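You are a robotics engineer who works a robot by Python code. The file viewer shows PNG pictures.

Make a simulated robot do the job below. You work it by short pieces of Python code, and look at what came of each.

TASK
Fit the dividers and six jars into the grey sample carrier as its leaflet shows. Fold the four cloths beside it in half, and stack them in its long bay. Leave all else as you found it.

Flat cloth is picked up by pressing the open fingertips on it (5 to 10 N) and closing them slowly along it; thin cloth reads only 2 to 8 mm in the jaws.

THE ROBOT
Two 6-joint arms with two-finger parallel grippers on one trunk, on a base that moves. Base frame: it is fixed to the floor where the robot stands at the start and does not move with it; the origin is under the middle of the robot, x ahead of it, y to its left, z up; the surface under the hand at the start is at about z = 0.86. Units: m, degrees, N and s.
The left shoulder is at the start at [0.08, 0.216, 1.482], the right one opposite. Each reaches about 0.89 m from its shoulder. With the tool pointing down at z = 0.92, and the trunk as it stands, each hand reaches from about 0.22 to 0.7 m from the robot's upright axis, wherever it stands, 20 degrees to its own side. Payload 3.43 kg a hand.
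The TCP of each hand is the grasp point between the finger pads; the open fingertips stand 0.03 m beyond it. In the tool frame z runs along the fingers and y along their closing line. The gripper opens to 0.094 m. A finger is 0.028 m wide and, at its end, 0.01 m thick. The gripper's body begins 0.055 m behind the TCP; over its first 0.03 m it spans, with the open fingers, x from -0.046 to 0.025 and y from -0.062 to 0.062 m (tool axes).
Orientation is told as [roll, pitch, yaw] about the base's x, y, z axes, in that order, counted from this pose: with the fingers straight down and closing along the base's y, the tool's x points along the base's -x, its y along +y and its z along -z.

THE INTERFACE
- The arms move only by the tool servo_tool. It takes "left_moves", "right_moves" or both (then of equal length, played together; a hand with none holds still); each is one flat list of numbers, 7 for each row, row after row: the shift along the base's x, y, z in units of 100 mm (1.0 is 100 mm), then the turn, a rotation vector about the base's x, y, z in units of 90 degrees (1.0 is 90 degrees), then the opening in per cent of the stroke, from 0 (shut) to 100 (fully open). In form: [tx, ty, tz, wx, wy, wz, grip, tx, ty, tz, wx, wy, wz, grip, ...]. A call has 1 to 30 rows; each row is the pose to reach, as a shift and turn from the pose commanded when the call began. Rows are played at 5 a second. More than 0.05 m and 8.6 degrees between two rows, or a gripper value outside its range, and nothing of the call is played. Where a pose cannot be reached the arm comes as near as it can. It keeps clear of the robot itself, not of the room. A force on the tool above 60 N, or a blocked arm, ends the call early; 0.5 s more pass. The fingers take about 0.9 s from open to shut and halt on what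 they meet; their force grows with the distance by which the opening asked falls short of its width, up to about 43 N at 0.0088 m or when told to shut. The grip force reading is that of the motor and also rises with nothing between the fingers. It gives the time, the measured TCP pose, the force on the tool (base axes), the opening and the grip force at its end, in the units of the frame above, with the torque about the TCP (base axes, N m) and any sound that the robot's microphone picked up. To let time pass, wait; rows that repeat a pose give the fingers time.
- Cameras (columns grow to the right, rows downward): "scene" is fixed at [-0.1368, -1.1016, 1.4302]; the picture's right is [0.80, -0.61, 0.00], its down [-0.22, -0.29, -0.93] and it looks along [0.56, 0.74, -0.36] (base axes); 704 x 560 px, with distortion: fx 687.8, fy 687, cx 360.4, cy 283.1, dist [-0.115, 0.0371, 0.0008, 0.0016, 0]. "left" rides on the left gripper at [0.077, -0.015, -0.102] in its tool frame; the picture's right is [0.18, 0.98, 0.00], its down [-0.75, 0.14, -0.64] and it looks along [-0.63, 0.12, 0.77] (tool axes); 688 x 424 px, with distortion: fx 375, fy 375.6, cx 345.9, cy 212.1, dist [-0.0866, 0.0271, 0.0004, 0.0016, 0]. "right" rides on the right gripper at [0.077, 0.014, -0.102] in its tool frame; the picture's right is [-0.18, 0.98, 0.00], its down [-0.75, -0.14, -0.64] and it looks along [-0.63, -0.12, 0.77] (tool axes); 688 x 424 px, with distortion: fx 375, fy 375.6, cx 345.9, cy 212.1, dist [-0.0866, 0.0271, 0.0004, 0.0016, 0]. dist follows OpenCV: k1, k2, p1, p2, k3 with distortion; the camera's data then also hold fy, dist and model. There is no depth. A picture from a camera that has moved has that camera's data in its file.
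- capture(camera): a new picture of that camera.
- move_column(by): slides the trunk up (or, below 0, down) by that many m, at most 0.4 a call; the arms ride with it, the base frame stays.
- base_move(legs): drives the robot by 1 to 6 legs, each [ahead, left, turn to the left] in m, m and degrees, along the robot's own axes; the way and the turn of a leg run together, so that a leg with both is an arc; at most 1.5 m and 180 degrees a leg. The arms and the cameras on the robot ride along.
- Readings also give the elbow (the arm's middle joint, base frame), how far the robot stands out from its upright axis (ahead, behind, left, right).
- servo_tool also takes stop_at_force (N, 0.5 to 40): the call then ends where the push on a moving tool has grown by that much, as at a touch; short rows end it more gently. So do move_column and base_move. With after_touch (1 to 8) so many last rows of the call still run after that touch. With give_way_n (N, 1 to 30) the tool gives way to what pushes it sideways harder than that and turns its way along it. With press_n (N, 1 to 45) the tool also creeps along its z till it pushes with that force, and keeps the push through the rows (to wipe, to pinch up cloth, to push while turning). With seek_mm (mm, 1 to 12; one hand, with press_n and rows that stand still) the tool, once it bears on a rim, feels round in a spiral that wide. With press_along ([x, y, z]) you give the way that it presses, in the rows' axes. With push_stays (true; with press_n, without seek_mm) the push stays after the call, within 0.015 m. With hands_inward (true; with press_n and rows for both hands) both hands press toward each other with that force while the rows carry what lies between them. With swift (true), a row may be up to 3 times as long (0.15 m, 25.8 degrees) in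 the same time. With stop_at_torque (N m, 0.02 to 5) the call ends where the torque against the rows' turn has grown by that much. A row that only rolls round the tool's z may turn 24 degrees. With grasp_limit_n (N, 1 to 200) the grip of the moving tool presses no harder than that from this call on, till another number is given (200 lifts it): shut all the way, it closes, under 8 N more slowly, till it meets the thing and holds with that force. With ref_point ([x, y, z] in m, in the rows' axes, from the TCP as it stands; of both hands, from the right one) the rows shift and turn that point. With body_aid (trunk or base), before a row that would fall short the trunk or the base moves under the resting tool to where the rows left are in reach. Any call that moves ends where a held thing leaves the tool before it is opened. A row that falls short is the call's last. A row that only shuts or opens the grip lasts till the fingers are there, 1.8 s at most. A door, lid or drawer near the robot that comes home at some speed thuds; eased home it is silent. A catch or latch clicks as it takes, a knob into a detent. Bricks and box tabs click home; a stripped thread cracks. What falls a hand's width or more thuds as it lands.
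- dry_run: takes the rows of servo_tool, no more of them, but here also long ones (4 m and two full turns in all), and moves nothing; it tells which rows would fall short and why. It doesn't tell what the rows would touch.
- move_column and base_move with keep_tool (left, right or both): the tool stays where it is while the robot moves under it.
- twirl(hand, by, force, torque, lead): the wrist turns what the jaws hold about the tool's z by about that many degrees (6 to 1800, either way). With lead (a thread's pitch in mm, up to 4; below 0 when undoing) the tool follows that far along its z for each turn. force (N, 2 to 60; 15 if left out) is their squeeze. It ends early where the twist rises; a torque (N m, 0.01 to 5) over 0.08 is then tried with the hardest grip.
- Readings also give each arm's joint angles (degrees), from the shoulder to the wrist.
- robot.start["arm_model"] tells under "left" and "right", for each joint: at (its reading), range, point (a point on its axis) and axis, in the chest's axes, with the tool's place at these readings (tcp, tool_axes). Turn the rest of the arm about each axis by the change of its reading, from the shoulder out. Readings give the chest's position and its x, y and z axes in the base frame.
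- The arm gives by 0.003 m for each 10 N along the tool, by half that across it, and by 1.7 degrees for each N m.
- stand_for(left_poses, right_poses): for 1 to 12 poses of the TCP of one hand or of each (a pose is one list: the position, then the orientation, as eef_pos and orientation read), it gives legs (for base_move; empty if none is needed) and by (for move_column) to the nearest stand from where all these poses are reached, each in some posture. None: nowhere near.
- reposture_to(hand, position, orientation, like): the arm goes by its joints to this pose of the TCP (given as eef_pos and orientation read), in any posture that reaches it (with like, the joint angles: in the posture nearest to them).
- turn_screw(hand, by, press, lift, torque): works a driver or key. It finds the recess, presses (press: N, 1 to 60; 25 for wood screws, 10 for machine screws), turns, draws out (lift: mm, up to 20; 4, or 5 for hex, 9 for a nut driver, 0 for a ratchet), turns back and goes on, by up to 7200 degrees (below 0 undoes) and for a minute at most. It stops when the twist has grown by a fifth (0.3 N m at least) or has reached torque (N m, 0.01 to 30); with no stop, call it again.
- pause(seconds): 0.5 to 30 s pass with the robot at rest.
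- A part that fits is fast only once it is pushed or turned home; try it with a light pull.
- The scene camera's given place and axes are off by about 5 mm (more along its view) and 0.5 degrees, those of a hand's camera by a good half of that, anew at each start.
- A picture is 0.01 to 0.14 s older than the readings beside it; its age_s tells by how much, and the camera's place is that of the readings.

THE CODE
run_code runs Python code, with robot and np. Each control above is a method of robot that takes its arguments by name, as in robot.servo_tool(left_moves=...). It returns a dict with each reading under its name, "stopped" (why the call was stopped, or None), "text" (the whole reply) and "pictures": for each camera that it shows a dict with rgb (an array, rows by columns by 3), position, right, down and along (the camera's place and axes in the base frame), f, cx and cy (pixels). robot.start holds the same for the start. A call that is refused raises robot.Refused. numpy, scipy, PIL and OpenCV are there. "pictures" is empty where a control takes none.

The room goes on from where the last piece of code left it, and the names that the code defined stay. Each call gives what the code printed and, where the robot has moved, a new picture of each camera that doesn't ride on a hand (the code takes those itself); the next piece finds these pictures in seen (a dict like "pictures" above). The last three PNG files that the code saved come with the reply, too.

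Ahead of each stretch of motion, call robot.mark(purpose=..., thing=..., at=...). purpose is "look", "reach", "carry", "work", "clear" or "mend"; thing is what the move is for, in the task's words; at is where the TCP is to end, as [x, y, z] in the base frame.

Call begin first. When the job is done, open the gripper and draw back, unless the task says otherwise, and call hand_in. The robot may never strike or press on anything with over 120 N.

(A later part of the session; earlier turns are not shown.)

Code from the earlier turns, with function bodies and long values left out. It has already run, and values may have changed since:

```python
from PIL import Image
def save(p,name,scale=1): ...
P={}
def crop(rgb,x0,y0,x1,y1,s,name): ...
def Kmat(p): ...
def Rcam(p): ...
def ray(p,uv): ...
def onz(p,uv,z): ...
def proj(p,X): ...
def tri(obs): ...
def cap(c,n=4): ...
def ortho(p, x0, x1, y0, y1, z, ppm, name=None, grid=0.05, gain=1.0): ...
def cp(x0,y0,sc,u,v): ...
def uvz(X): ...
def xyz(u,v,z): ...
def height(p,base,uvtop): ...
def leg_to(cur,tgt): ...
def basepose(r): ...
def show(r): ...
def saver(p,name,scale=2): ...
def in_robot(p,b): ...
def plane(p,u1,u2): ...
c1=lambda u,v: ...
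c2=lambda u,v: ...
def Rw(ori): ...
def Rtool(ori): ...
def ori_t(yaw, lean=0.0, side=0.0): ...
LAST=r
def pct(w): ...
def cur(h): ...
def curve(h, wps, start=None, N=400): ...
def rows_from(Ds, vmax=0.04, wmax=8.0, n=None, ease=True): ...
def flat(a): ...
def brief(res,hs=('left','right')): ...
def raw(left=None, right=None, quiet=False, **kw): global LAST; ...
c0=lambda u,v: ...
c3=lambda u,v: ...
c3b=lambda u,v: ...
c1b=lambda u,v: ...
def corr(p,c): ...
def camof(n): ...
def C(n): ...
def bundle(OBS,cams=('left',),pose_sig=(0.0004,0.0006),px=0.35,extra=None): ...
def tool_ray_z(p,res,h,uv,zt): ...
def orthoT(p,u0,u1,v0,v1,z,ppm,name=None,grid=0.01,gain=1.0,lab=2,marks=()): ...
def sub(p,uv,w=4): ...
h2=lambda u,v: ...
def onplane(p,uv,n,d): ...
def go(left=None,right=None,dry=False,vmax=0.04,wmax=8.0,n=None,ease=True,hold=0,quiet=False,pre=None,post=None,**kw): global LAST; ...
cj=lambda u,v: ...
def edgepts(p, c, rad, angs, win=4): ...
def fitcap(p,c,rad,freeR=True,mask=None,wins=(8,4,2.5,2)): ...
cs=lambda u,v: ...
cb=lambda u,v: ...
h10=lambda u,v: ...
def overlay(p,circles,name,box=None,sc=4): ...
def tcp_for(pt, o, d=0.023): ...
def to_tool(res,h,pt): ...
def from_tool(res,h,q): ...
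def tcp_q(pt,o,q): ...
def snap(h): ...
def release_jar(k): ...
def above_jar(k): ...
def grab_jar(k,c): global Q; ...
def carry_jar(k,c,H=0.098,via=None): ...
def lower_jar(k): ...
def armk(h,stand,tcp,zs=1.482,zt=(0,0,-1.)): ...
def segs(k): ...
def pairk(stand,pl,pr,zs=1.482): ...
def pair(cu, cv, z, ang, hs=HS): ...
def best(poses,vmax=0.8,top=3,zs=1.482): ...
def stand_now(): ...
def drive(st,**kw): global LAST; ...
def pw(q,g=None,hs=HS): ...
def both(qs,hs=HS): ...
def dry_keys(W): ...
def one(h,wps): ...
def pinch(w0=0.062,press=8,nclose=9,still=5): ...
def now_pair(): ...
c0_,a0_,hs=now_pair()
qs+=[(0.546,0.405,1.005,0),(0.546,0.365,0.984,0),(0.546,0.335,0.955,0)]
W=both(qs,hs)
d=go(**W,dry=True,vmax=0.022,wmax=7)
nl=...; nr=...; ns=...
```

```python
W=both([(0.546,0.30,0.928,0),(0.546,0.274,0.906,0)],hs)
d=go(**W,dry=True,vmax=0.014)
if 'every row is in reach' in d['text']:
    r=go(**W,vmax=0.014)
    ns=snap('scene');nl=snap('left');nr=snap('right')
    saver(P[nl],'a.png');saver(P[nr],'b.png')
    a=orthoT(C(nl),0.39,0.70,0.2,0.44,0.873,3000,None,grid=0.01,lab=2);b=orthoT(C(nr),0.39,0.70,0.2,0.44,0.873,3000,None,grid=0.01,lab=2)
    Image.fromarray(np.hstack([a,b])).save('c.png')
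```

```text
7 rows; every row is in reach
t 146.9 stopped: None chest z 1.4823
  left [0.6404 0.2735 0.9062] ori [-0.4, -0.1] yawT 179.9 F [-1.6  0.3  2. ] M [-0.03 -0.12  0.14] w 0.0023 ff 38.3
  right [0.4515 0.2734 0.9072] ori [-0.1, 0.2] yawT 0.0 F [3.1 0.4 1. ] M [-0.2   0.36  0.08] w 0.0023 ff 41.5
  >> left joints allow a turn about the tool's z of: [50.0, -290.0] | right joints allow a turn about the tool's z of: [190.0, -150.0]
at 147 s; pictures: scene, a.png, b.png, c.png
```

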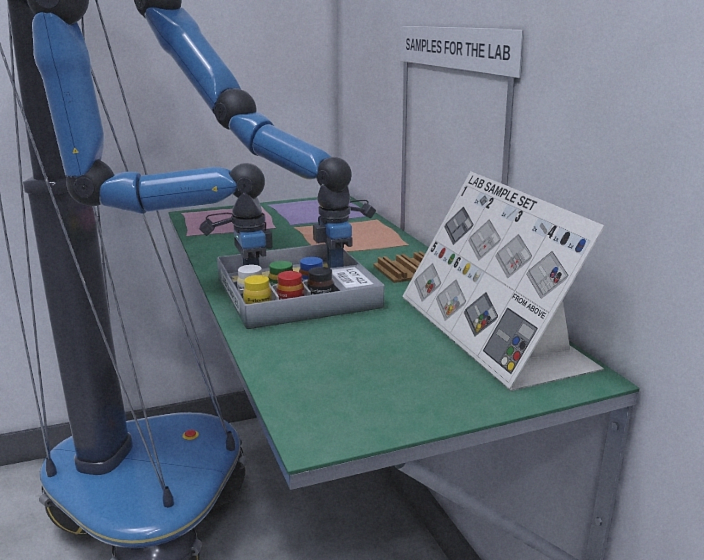

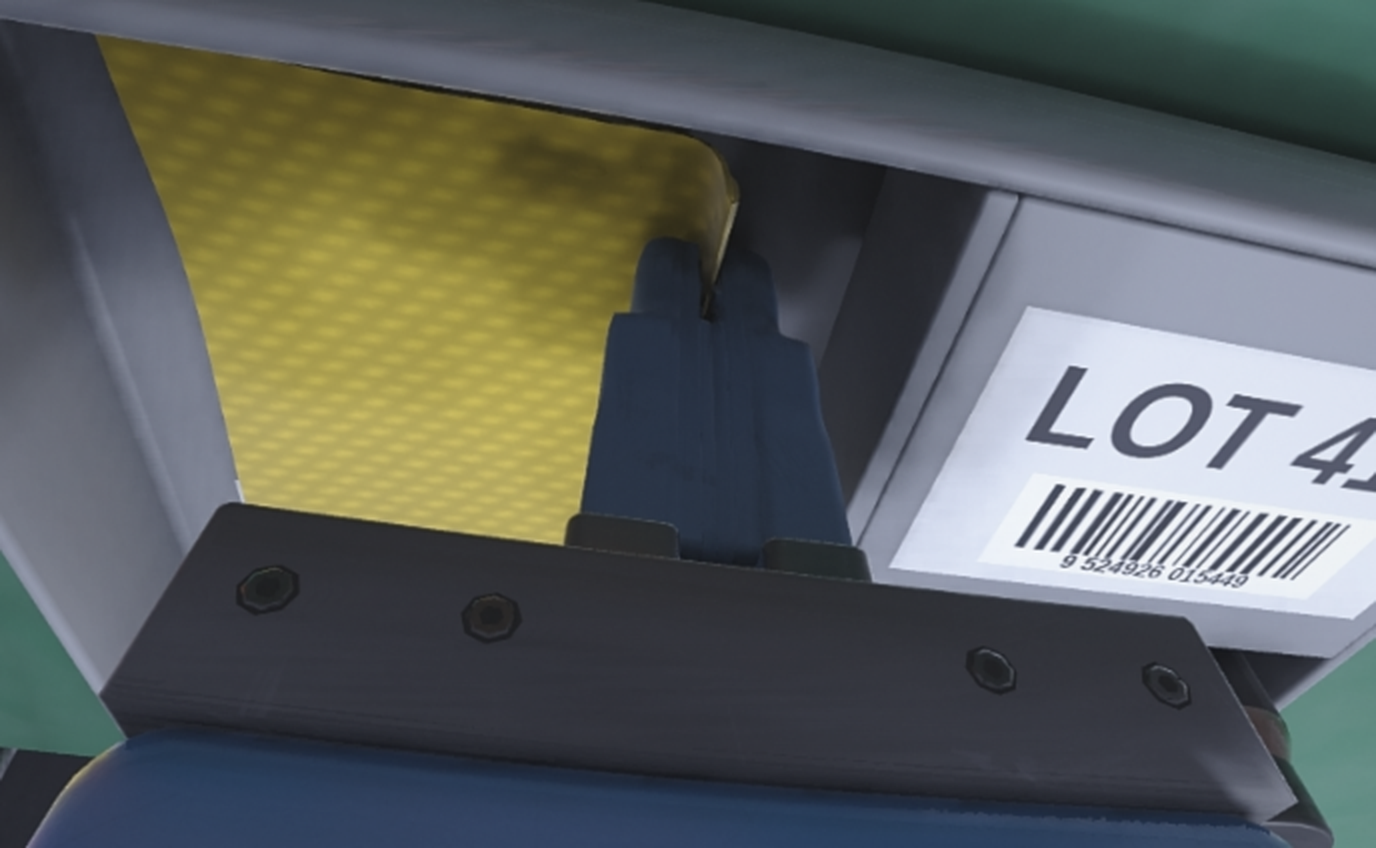

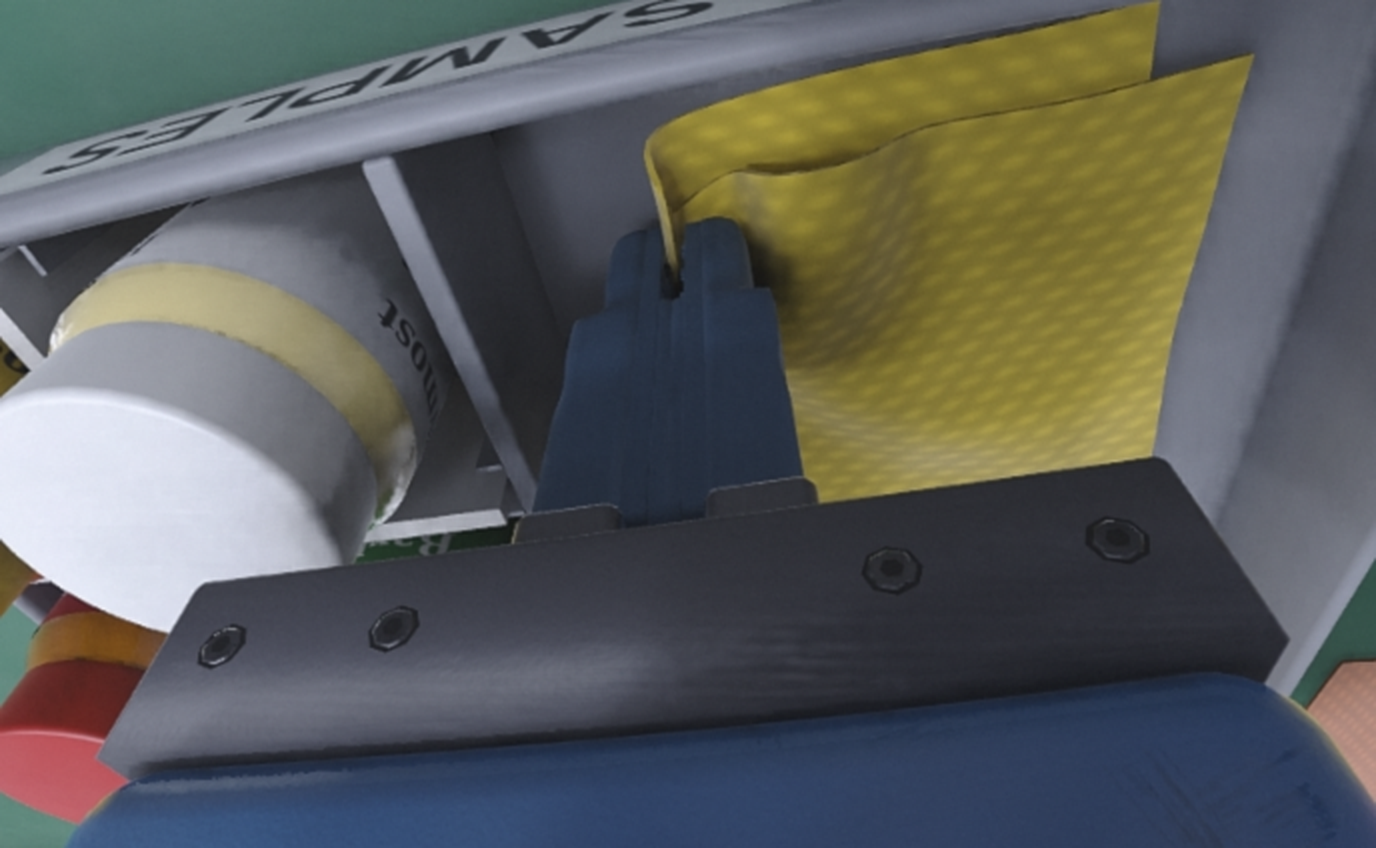

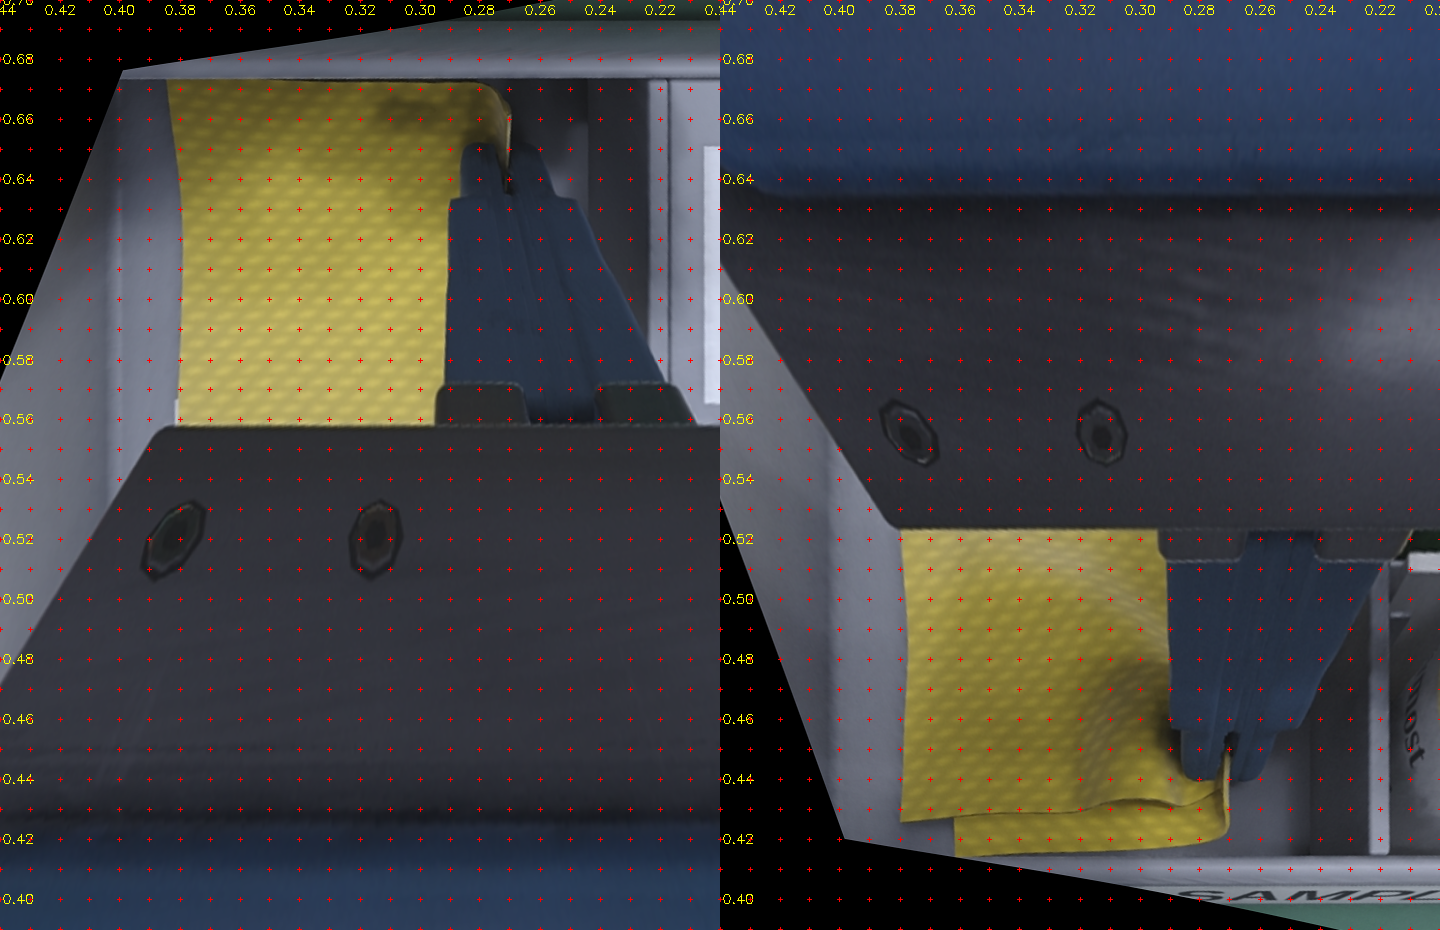

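```python
robot.mark(purpose='clear',thing='yellow cloth',at=list(xyz(0.641,0.265,0.99)))
g=pct(0.016)
rows=[[0,0,0,g],[0,-0.001,0.008,g],[0,-0.005,0.017,g],[0,-0.011,0.028,g],[0,-0.012,0.05,g],[0,-0.008,0.075,g],[0,0,0.09,g]]
r=raw(left=rows,right=rows)
ns=snap('scene');nl=snap('left');nr=snap('right')
saver(P[nl],'a.png');saver(P[nr],'b.png')
a=orthoT(C(nl),0.39,0.70,0.2,0.44,0.873,3000,None,grid=0.01,lab=2);b=orthoT(C(nr),0.39,0.70,0.2,0.44,0.873,3000,None,grid=0.01,lab=2)
Image.fromarray(np.hstack([a,b])).save('c.png')
```

```text
t 153.7 stopped: None chest z 1.4822
  left [0.6407 0.2742 0.9959] ori [-0.1, 0.1] yawT 179.9 F [-1.3  1.4  2.8] M [-0.25 -0.2  -0.05] w 0.0164 ff 0.0
  right [0.451  0.2737 0.9964] ori [-0.2, 0.2] yawT 0.0 F [ 1.3  0.1 -0.7] M [-0.06  0.12 -0.03] w 0.0164 ff 0.1
  >> left joints allow a turn about the tool's z of: [50.0, -290.0] | right joints allow a turn about the tool's z of: [190.0, -150.0]
at 154 s; pictures: scene, a.png, b.png, c.png
```

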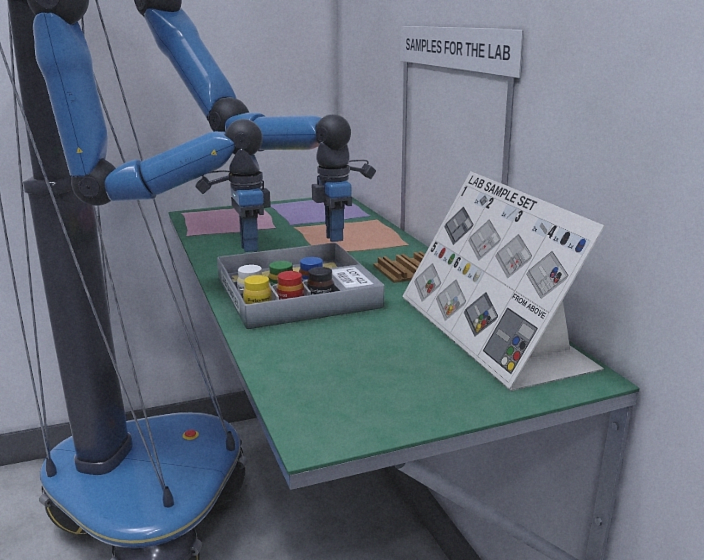

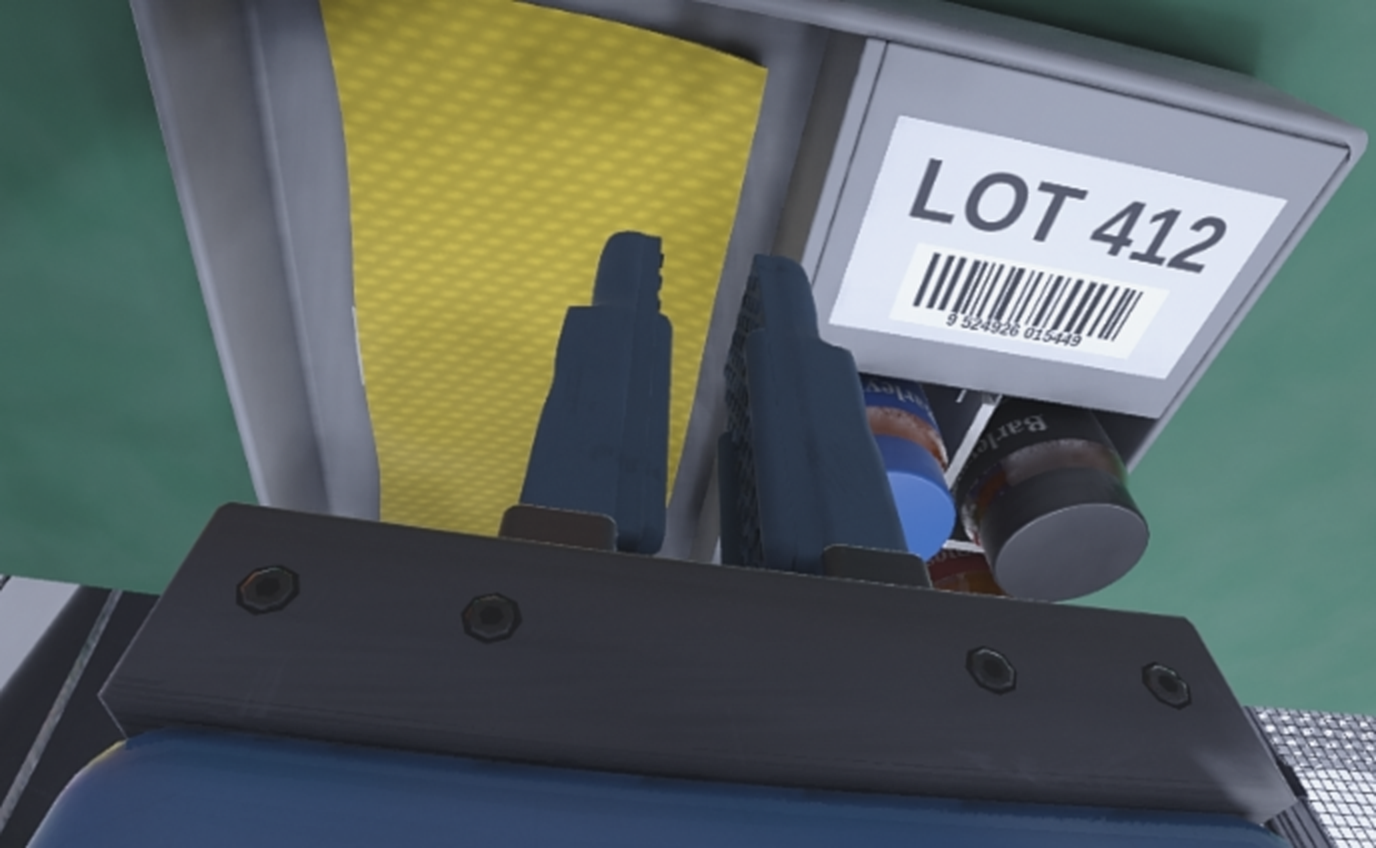

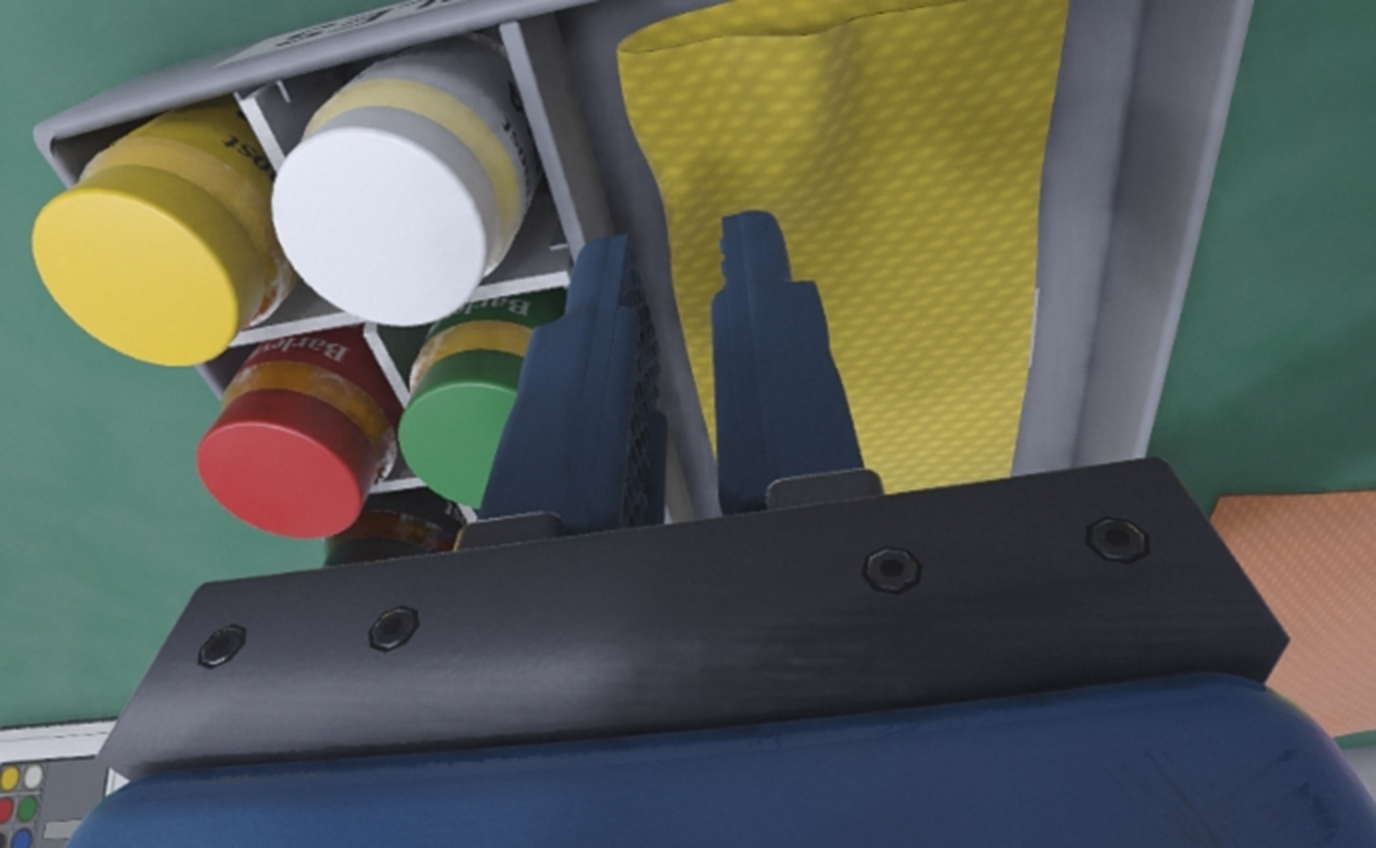

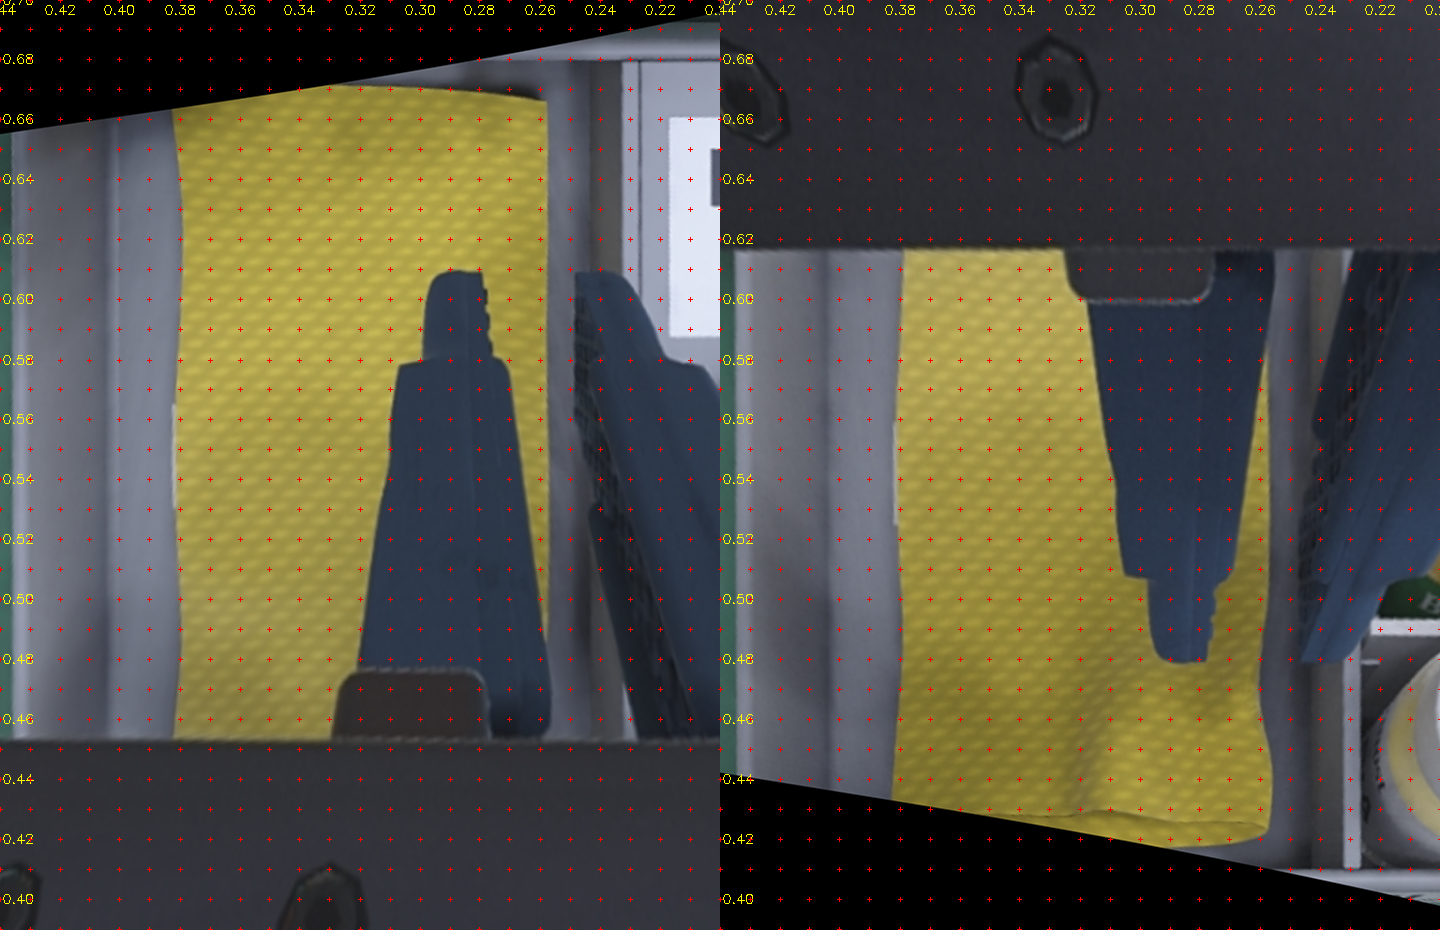

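```python
BAYST=(0.172,0.605,-31)
robot.mark(purpose='reach',thing='pink cloth',at=list(xyz(0.511,0.974,0.892)))
r=drive((0.15,0.79,-15))
ns=snap('scene');nl=snap('left');nr=snap('right')
orthoT(C(ns),0.33,1.0,0.4,1.1,0.8635,1500,'a.png',grid=0.05,lab=1)
a=orthoT(C(nl),0.33,0.8,0.4,1.1,0.8635,1500,None,grid=0.05,lab=1);b=orthoT(C(nr),0.33,0.8,0.4,1.1,0.8635,1500,None,grid=0.05,lab=1)
Image.fromarray(np.vstack([a,b])).save('b.png')
```

```text
leg [-0.091  0.162 15.852]
t 156.0 stopped: None chest z 1.4822
  left [0.6928 0.6011 0.9968] ori [-0.1, 0.0] yawT 195.5 F [-0.9 -0.8  2.8] M [ 0.08 -0.29 -0.06] w 0.0164 ff 0.1
  right [0.5098 0.5502 0.9968] ori [0.0, 0.2] yawT 15.6 F [ 1.4  2.5 -3.2] M [-0.31  0.1  -0.1 ] w 0.0164 ff 0.0
stand [  0.151   0.795 -15.26 ]
at 156 s; pictures: scene, a.png, b.png
```

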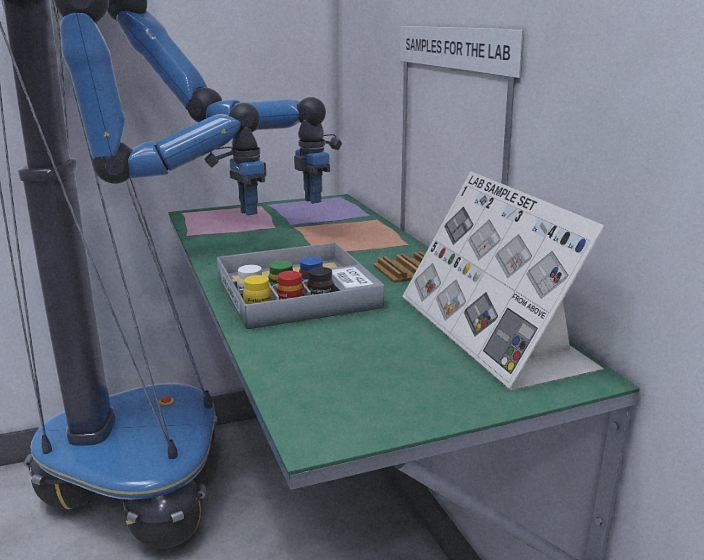

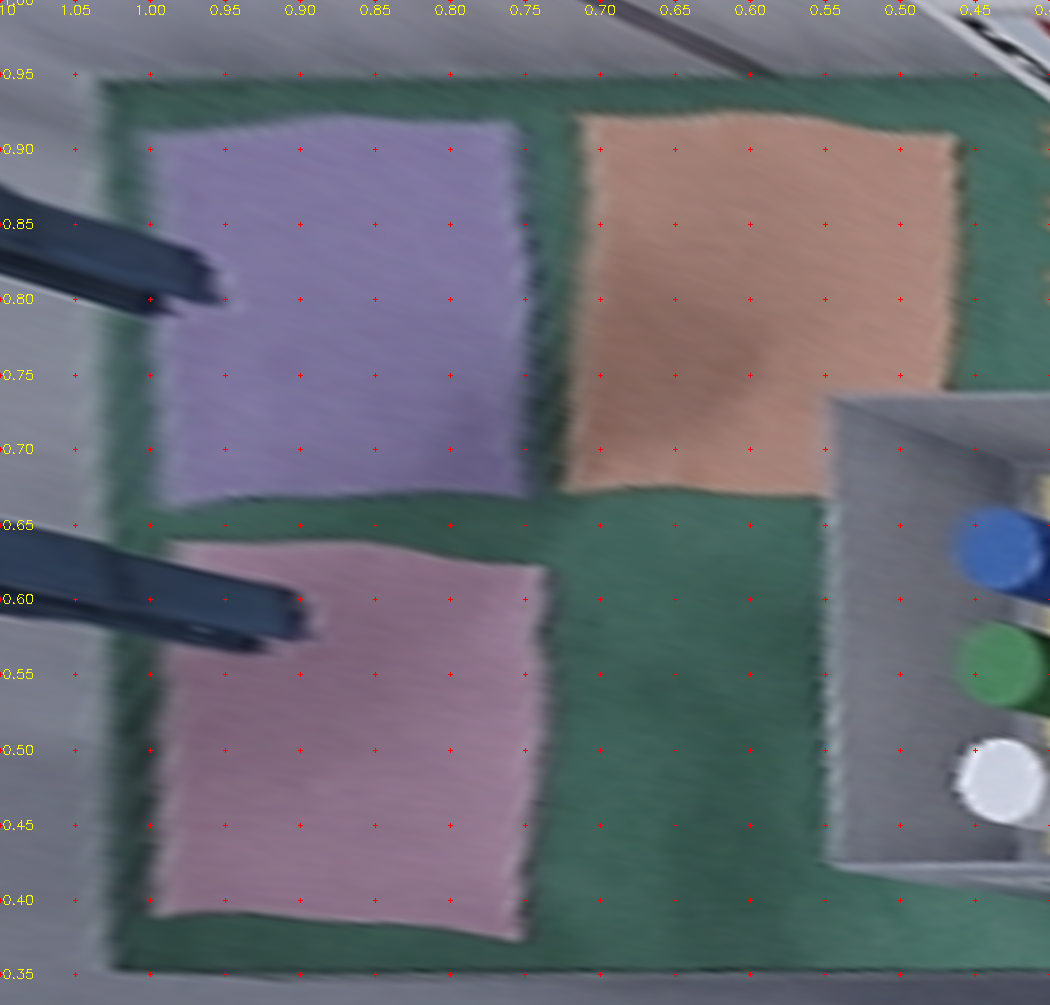

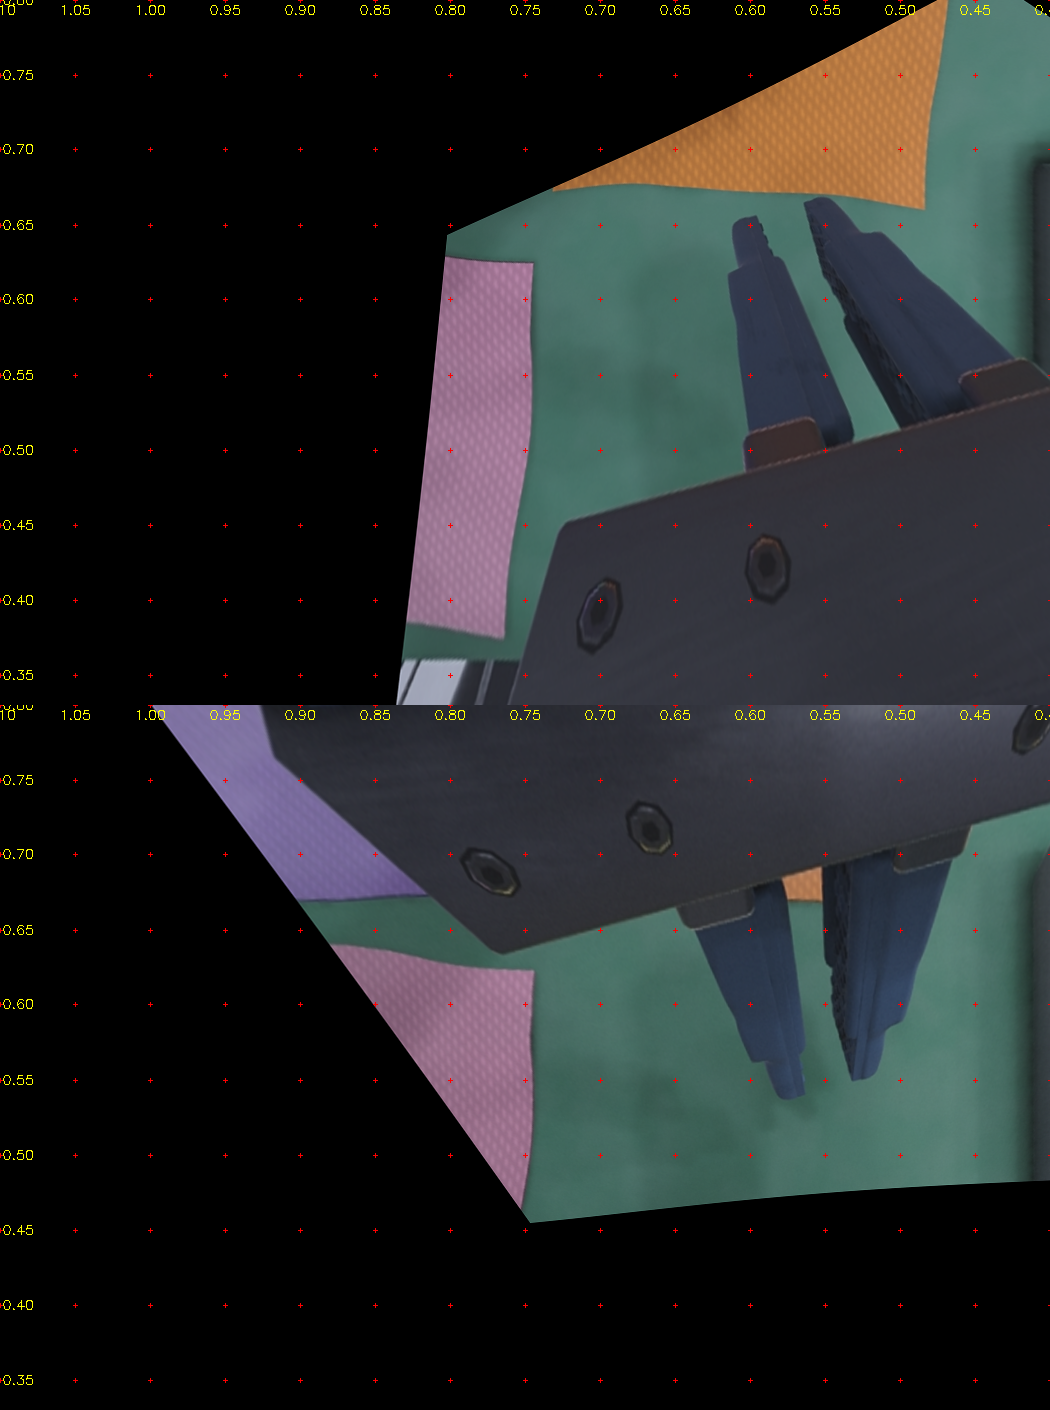

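```python
HS2=0.1
cpk=(0.507,0.874);apk=86.4
W=both([(0.56,0.72,0.985,50,pct(0.04)),(0.515,0.86,0.945,82,pct(0.056)),(*cpk,0.915,apk,pct(0.056))],HS2)
d=go(**W,dry=True)
dry_keys(both([(0.56,0.72,0.985,50),(0.515,0.86,0.945,82),(*cpk,0.89,apk),(*cpk,1.009,apk)],HS2))
def views(u0,u1,v0,v1,z,ppm=2200):
    global ns,nl,nr
    ns=snap('scene');nl=snap('left');nr=snap('right')
    Image.fromarray(np.hstack([P[nl]['rgb'],P[nr]['rgb']])).save('a.png')
    a=orthoT(C(nl),u0,u1,v0,v1,z,ppm,None,grid=0.01,lab=2);b=orthoT(C(nr),u0,u1,v0,v1,z,ppm,None,grid=0.01,lab=2)
    Image.fromarray(np.hstack([a,b])).save('b.png')
if 'every row is in reach' in d['text']:
    r=go(**W)
    views(0.35,0.68,0.71,1.05,0.8635)
```

```text
12 rows; every row is in reach
every row is in reach
t 159.0 stopped: None chest z 1.4822
  left [0.5134 0.9722 0.9142] ori [-0.1, 0.1] yawT -93.7 F [-1.8  0.4  1.9] M [-0.03 -0.38  0.09] w 0.0562 ff 0.1
  right [0.5007 0.7717 0.9146] ori [0.2, -0.2] yawT 86.3 F [ 2.1 -0.5 -0.5] M [-0.01  0.33  0.17] w 0.0564 ff 0.0
  >> left joints allow a turn about the tool's z of: [80.0, -260.0] | right joints allow a turn about the tool's z of: [220.0, -110.0]
at 159 s; pictures: scene, a.png, b.png
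```

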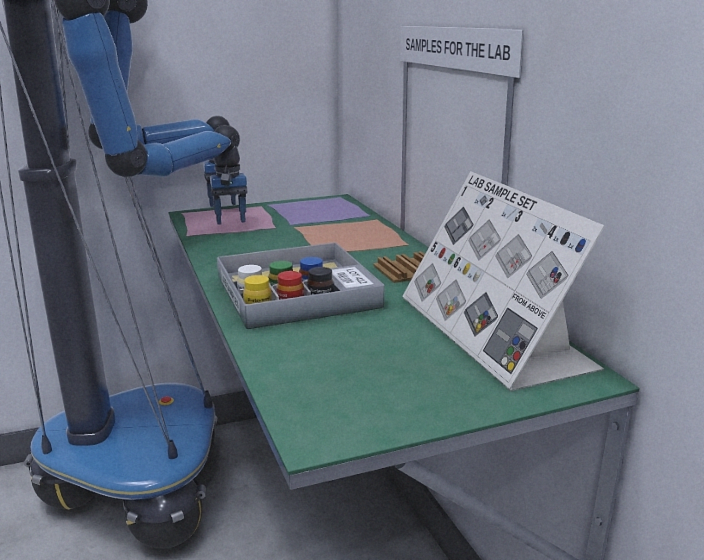

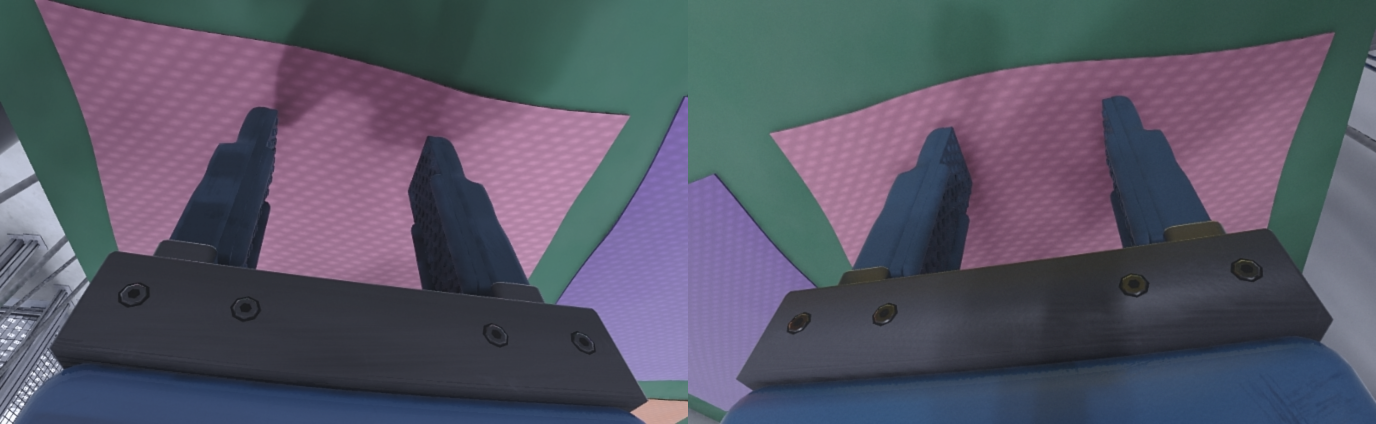

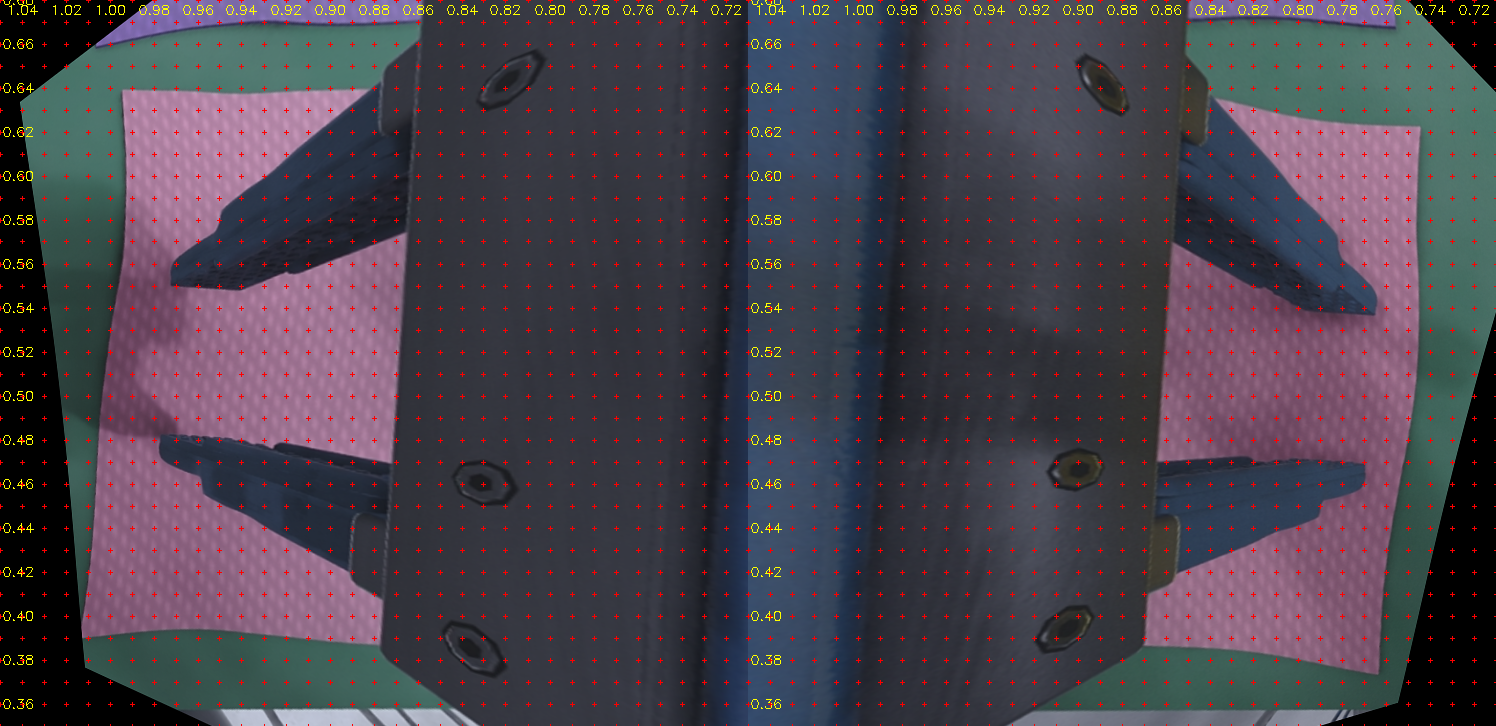

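```python
W=both([(0.5065,0.8757,0.896,86)],HS2)
r=go(**W,vmax=0.012)
def pinch(w0=0.056,press=9,nclose=8,still=5):
    g=[pct(w0)]*still+[pct(w) for w in np.linspace(w0,0.016,nclose+1)[1:]]+[0,0]
    rows=[[0,0,0,x] for x in g]
    return raw(left=rows,right=rows,press_n=press)
robot.mark(purpose='work',thing='pink cloth',at=list(xyz(0.5135,0.9755,0.892)))
r=pinch()
views(0.35,0.68,0.71,1.05,0.8635)
```

```text
t 160.7 stopped: None chest z 1.4822
  left [0.5137 0.9752 0.8961] ori [-0.1, 0.1] yawT -93.8 F [-0.7  0.7  2.8] M [-0.11 -0.22  0.09] w 0.0562 ff 0.1
  right [0.5001 0.7774 0.8967] ori [-0.3, 0.0] yawT 86.3 F [ 1.9 -0.1 -0.1] M [-0.01  0.19  0.04] w 0.0564 ff 0.1
  >> left joints allow a turn about the tool's z of: [80.0, -260.0] | right joints allow a turn about the tool's z of: [220.0, -120.0]
t 166.7 stopped: None chest z 1.4822
  left [0.5143 0.9748 0.8914] ori [0.1, 0.0] yawT -94.0 F [ 0.4 -0.5  8.5] M [ 0.06 -0.26  0.07] w 0.0023 ff 42.8
  right [0.4988 0.7782 0.8914] ori [0.0, 0.3] yawT 86.2 F [-0.5  0.1  7.7] M [-0.04  0.48 -0.09] w 0.0026 ff 25.9
  >> left joints allow a turn about the tool's z of: [80.0, -260.0] | right joints allow a turn about the tool's z of: [220.0, -120.0]
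at 167 s; pictures: scene, a.png, b.png
```

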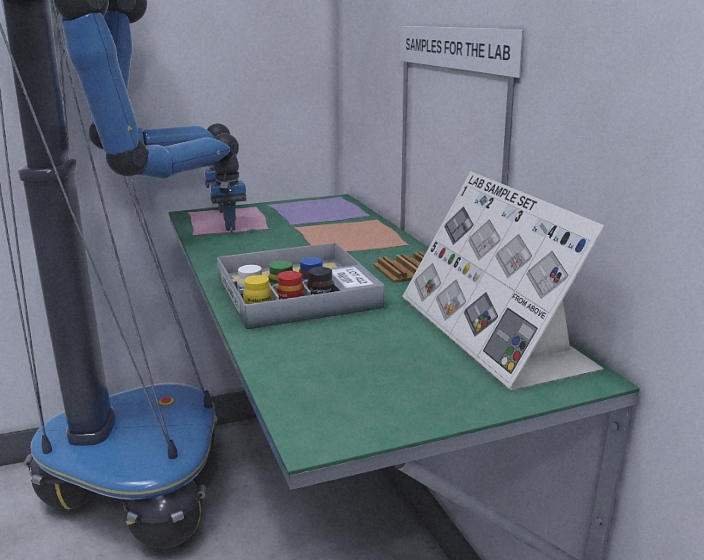

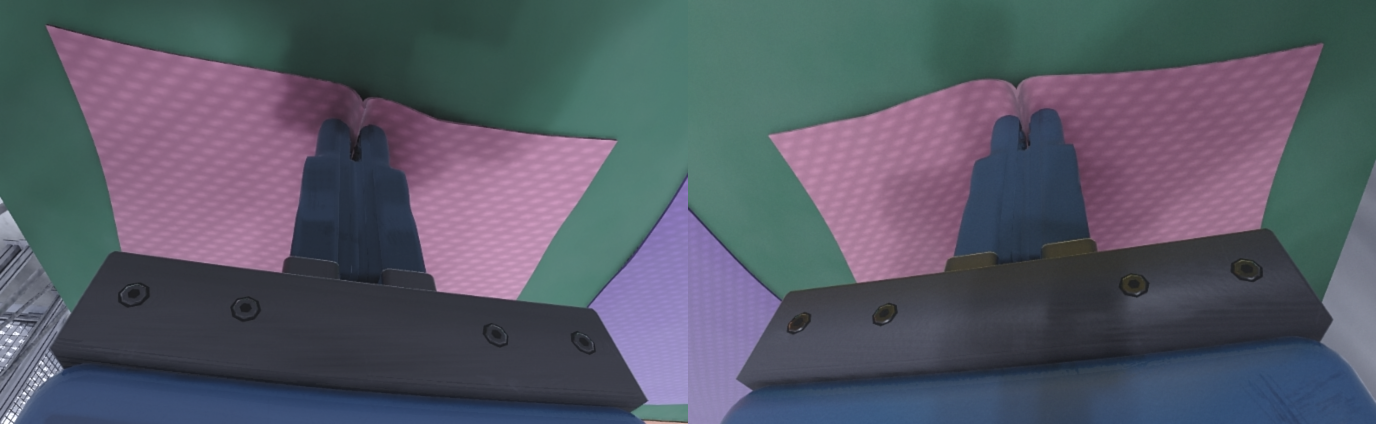

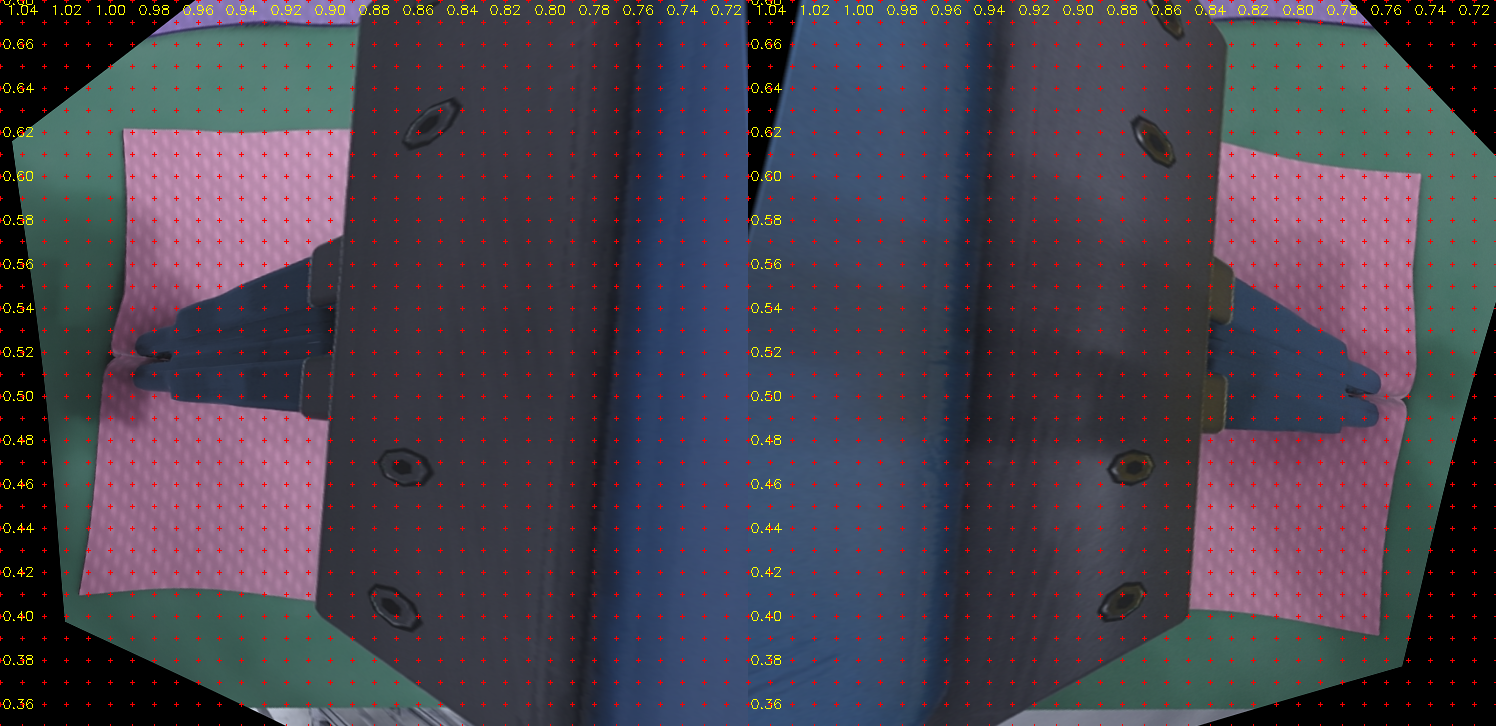

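```python
def lift_cloth(z=1.009,dz=0.002):
    a=uvz(LAST['left_eef_pos']);b=uvz(LAST['right_eef_pos'])
    return go(left=[((a[0],a[1],z+dz),)],right=[((b[0],b[1],z+dz),)],vmax=0.016)
robot.mark(purpose='work',thing='pink cloth',at=list(xyz(0.5143,0.9748,1.009)))
r=lift_cloth()
assert min(r['left_gripper_width'],r['right_gripper_width'])>0.0015
nl=snap('left');nr=snap('right');Image.fromarray(np.hstack([P[nl]['rgb'],P[nr]['rgb']])).save('c.png')
```

```text
t 168.8 stopped: None chest z 1.4822
  left [0.5138 0.9748 1.0076] ori [-0.1, -0.1] yawT -93.9 F [ 0.2 -0.1  0.7] M [-0.04  0.03  0.01] w 0.0023 ff 43.4
  right [0.5    0.7775 1.0074] ori [-0.1, 0.2] yawT 86.2 F [ 3.1  1.2 -0.4] M [-0.29  0.43  0.06] w 0.0023 ff 42.8
  >> left joints allow a turn about the tool's z of: [80.0, -260.0] | right joints allow a turn about the tool's z of: [220.0, -120.0]
at 170 s; pictures: scene, c.png
```

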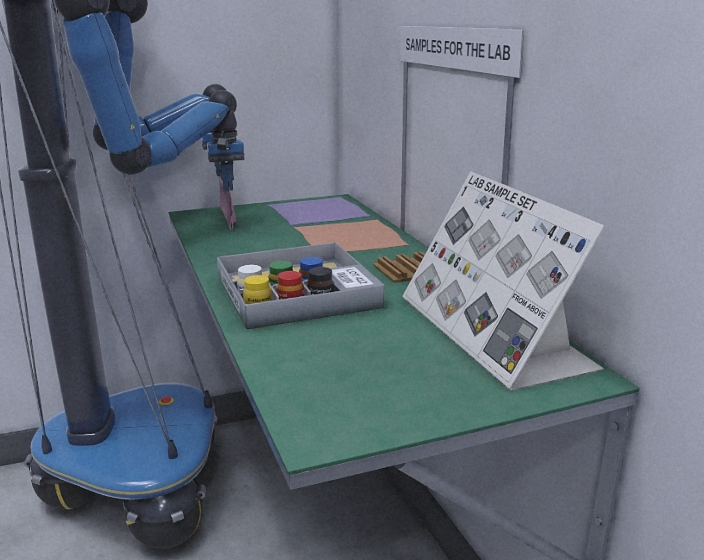

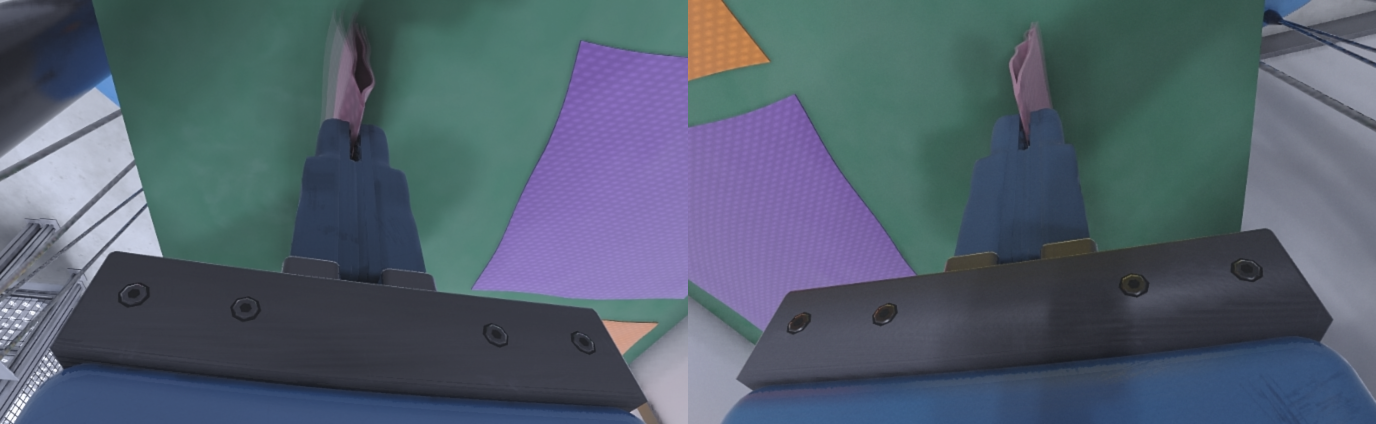

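```python
robot.mark(purpose='carry',thing='pink cloth',at=list(xyz(0.646,0.274,0.911)))
r=drive(BAYST)
def lay_path(dz,vend=0.274,uc=0.546):
    c,a0,hs=now_pair();print('pair',c,a0,hs)
    n=max(2,int(np.ceil(abs(a0)/15)));qs=[]
    for i in range(n):
        f=(i+1)/n
        qs.append((c[0]+(uc-0.006-c[0])*f,c[1]+(0.455-c[1])*f,1.009,a0*(1-f)))
    qs+=[(uc,0.405,1.005,0),(uc,0.365,0.984+dz*0.3,0),(uc,0.335,0.955+dz*0.7,0),(uc,0.30,0.928+dz,0),(uc,vend,0.906+dz,0)]
    return qs,hs
qs,hs=lay_path(0.005)
ok=dry_keys(both(qs,hs))
W=both(qs[:-2],hs);d=go(**W,dry=True,vmax=0.022,wmax=7)
if ok and 'every row is in reach' in d['text']:
    r=go(**W,vmax=0.022,wmax=7)
    views(0.39,0.70,0.2,0.44,0.876,3000)
```

```text
leg [  0.093  -0.165 -15.719]
t 171.5 stopped: None chest z 1.4822
  left [0.5699 0.6873 1.0067] ori [-0.1, -0.4] yawT -109.8 F [ 0.4 -1.9  1.1] M [ 0.17 -0.07  0.05] w 0.0023 ff 43.3
  right [0.5023 0.5013 1.0073] ori [-0.2, 0.5] yawT 70.4 F [ 1.4  1.1 -1.6] M [-0.01  0.19  0.05] w 0.0023 ff 43.5
stand [  0.171   0.613 -31.225]
pair [0.5361 0.5943 1.007 ] 70.01502833119956 0.09893515553128726
every row is in reach
19 rows; every row is in reach
t 176.0 stopped: None chest z 1.4822
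  left [0.644  0.331  0.9592] ori [0.1, 0.1] yawT 180.0 F [-2.5  0.6  1.2] M [-0.07 -0.02  0.04] w 0.0023 ff 43.4
  right [0.4469 0.3308 0.9582] ori [0.1, -0.4] yawT 0.0 F [ 0.4 -0.6  0. ] M [-0.02 -0.01  0.  ] w 0.0023 ff 42.5
  >> left joints allow a turn about the tool's z of: [40.0, -290.0] | right joints allow a turn about the tool's z of: [180.0, -160.0]
at 176 s; pictures: scene, a.png, b.png
```

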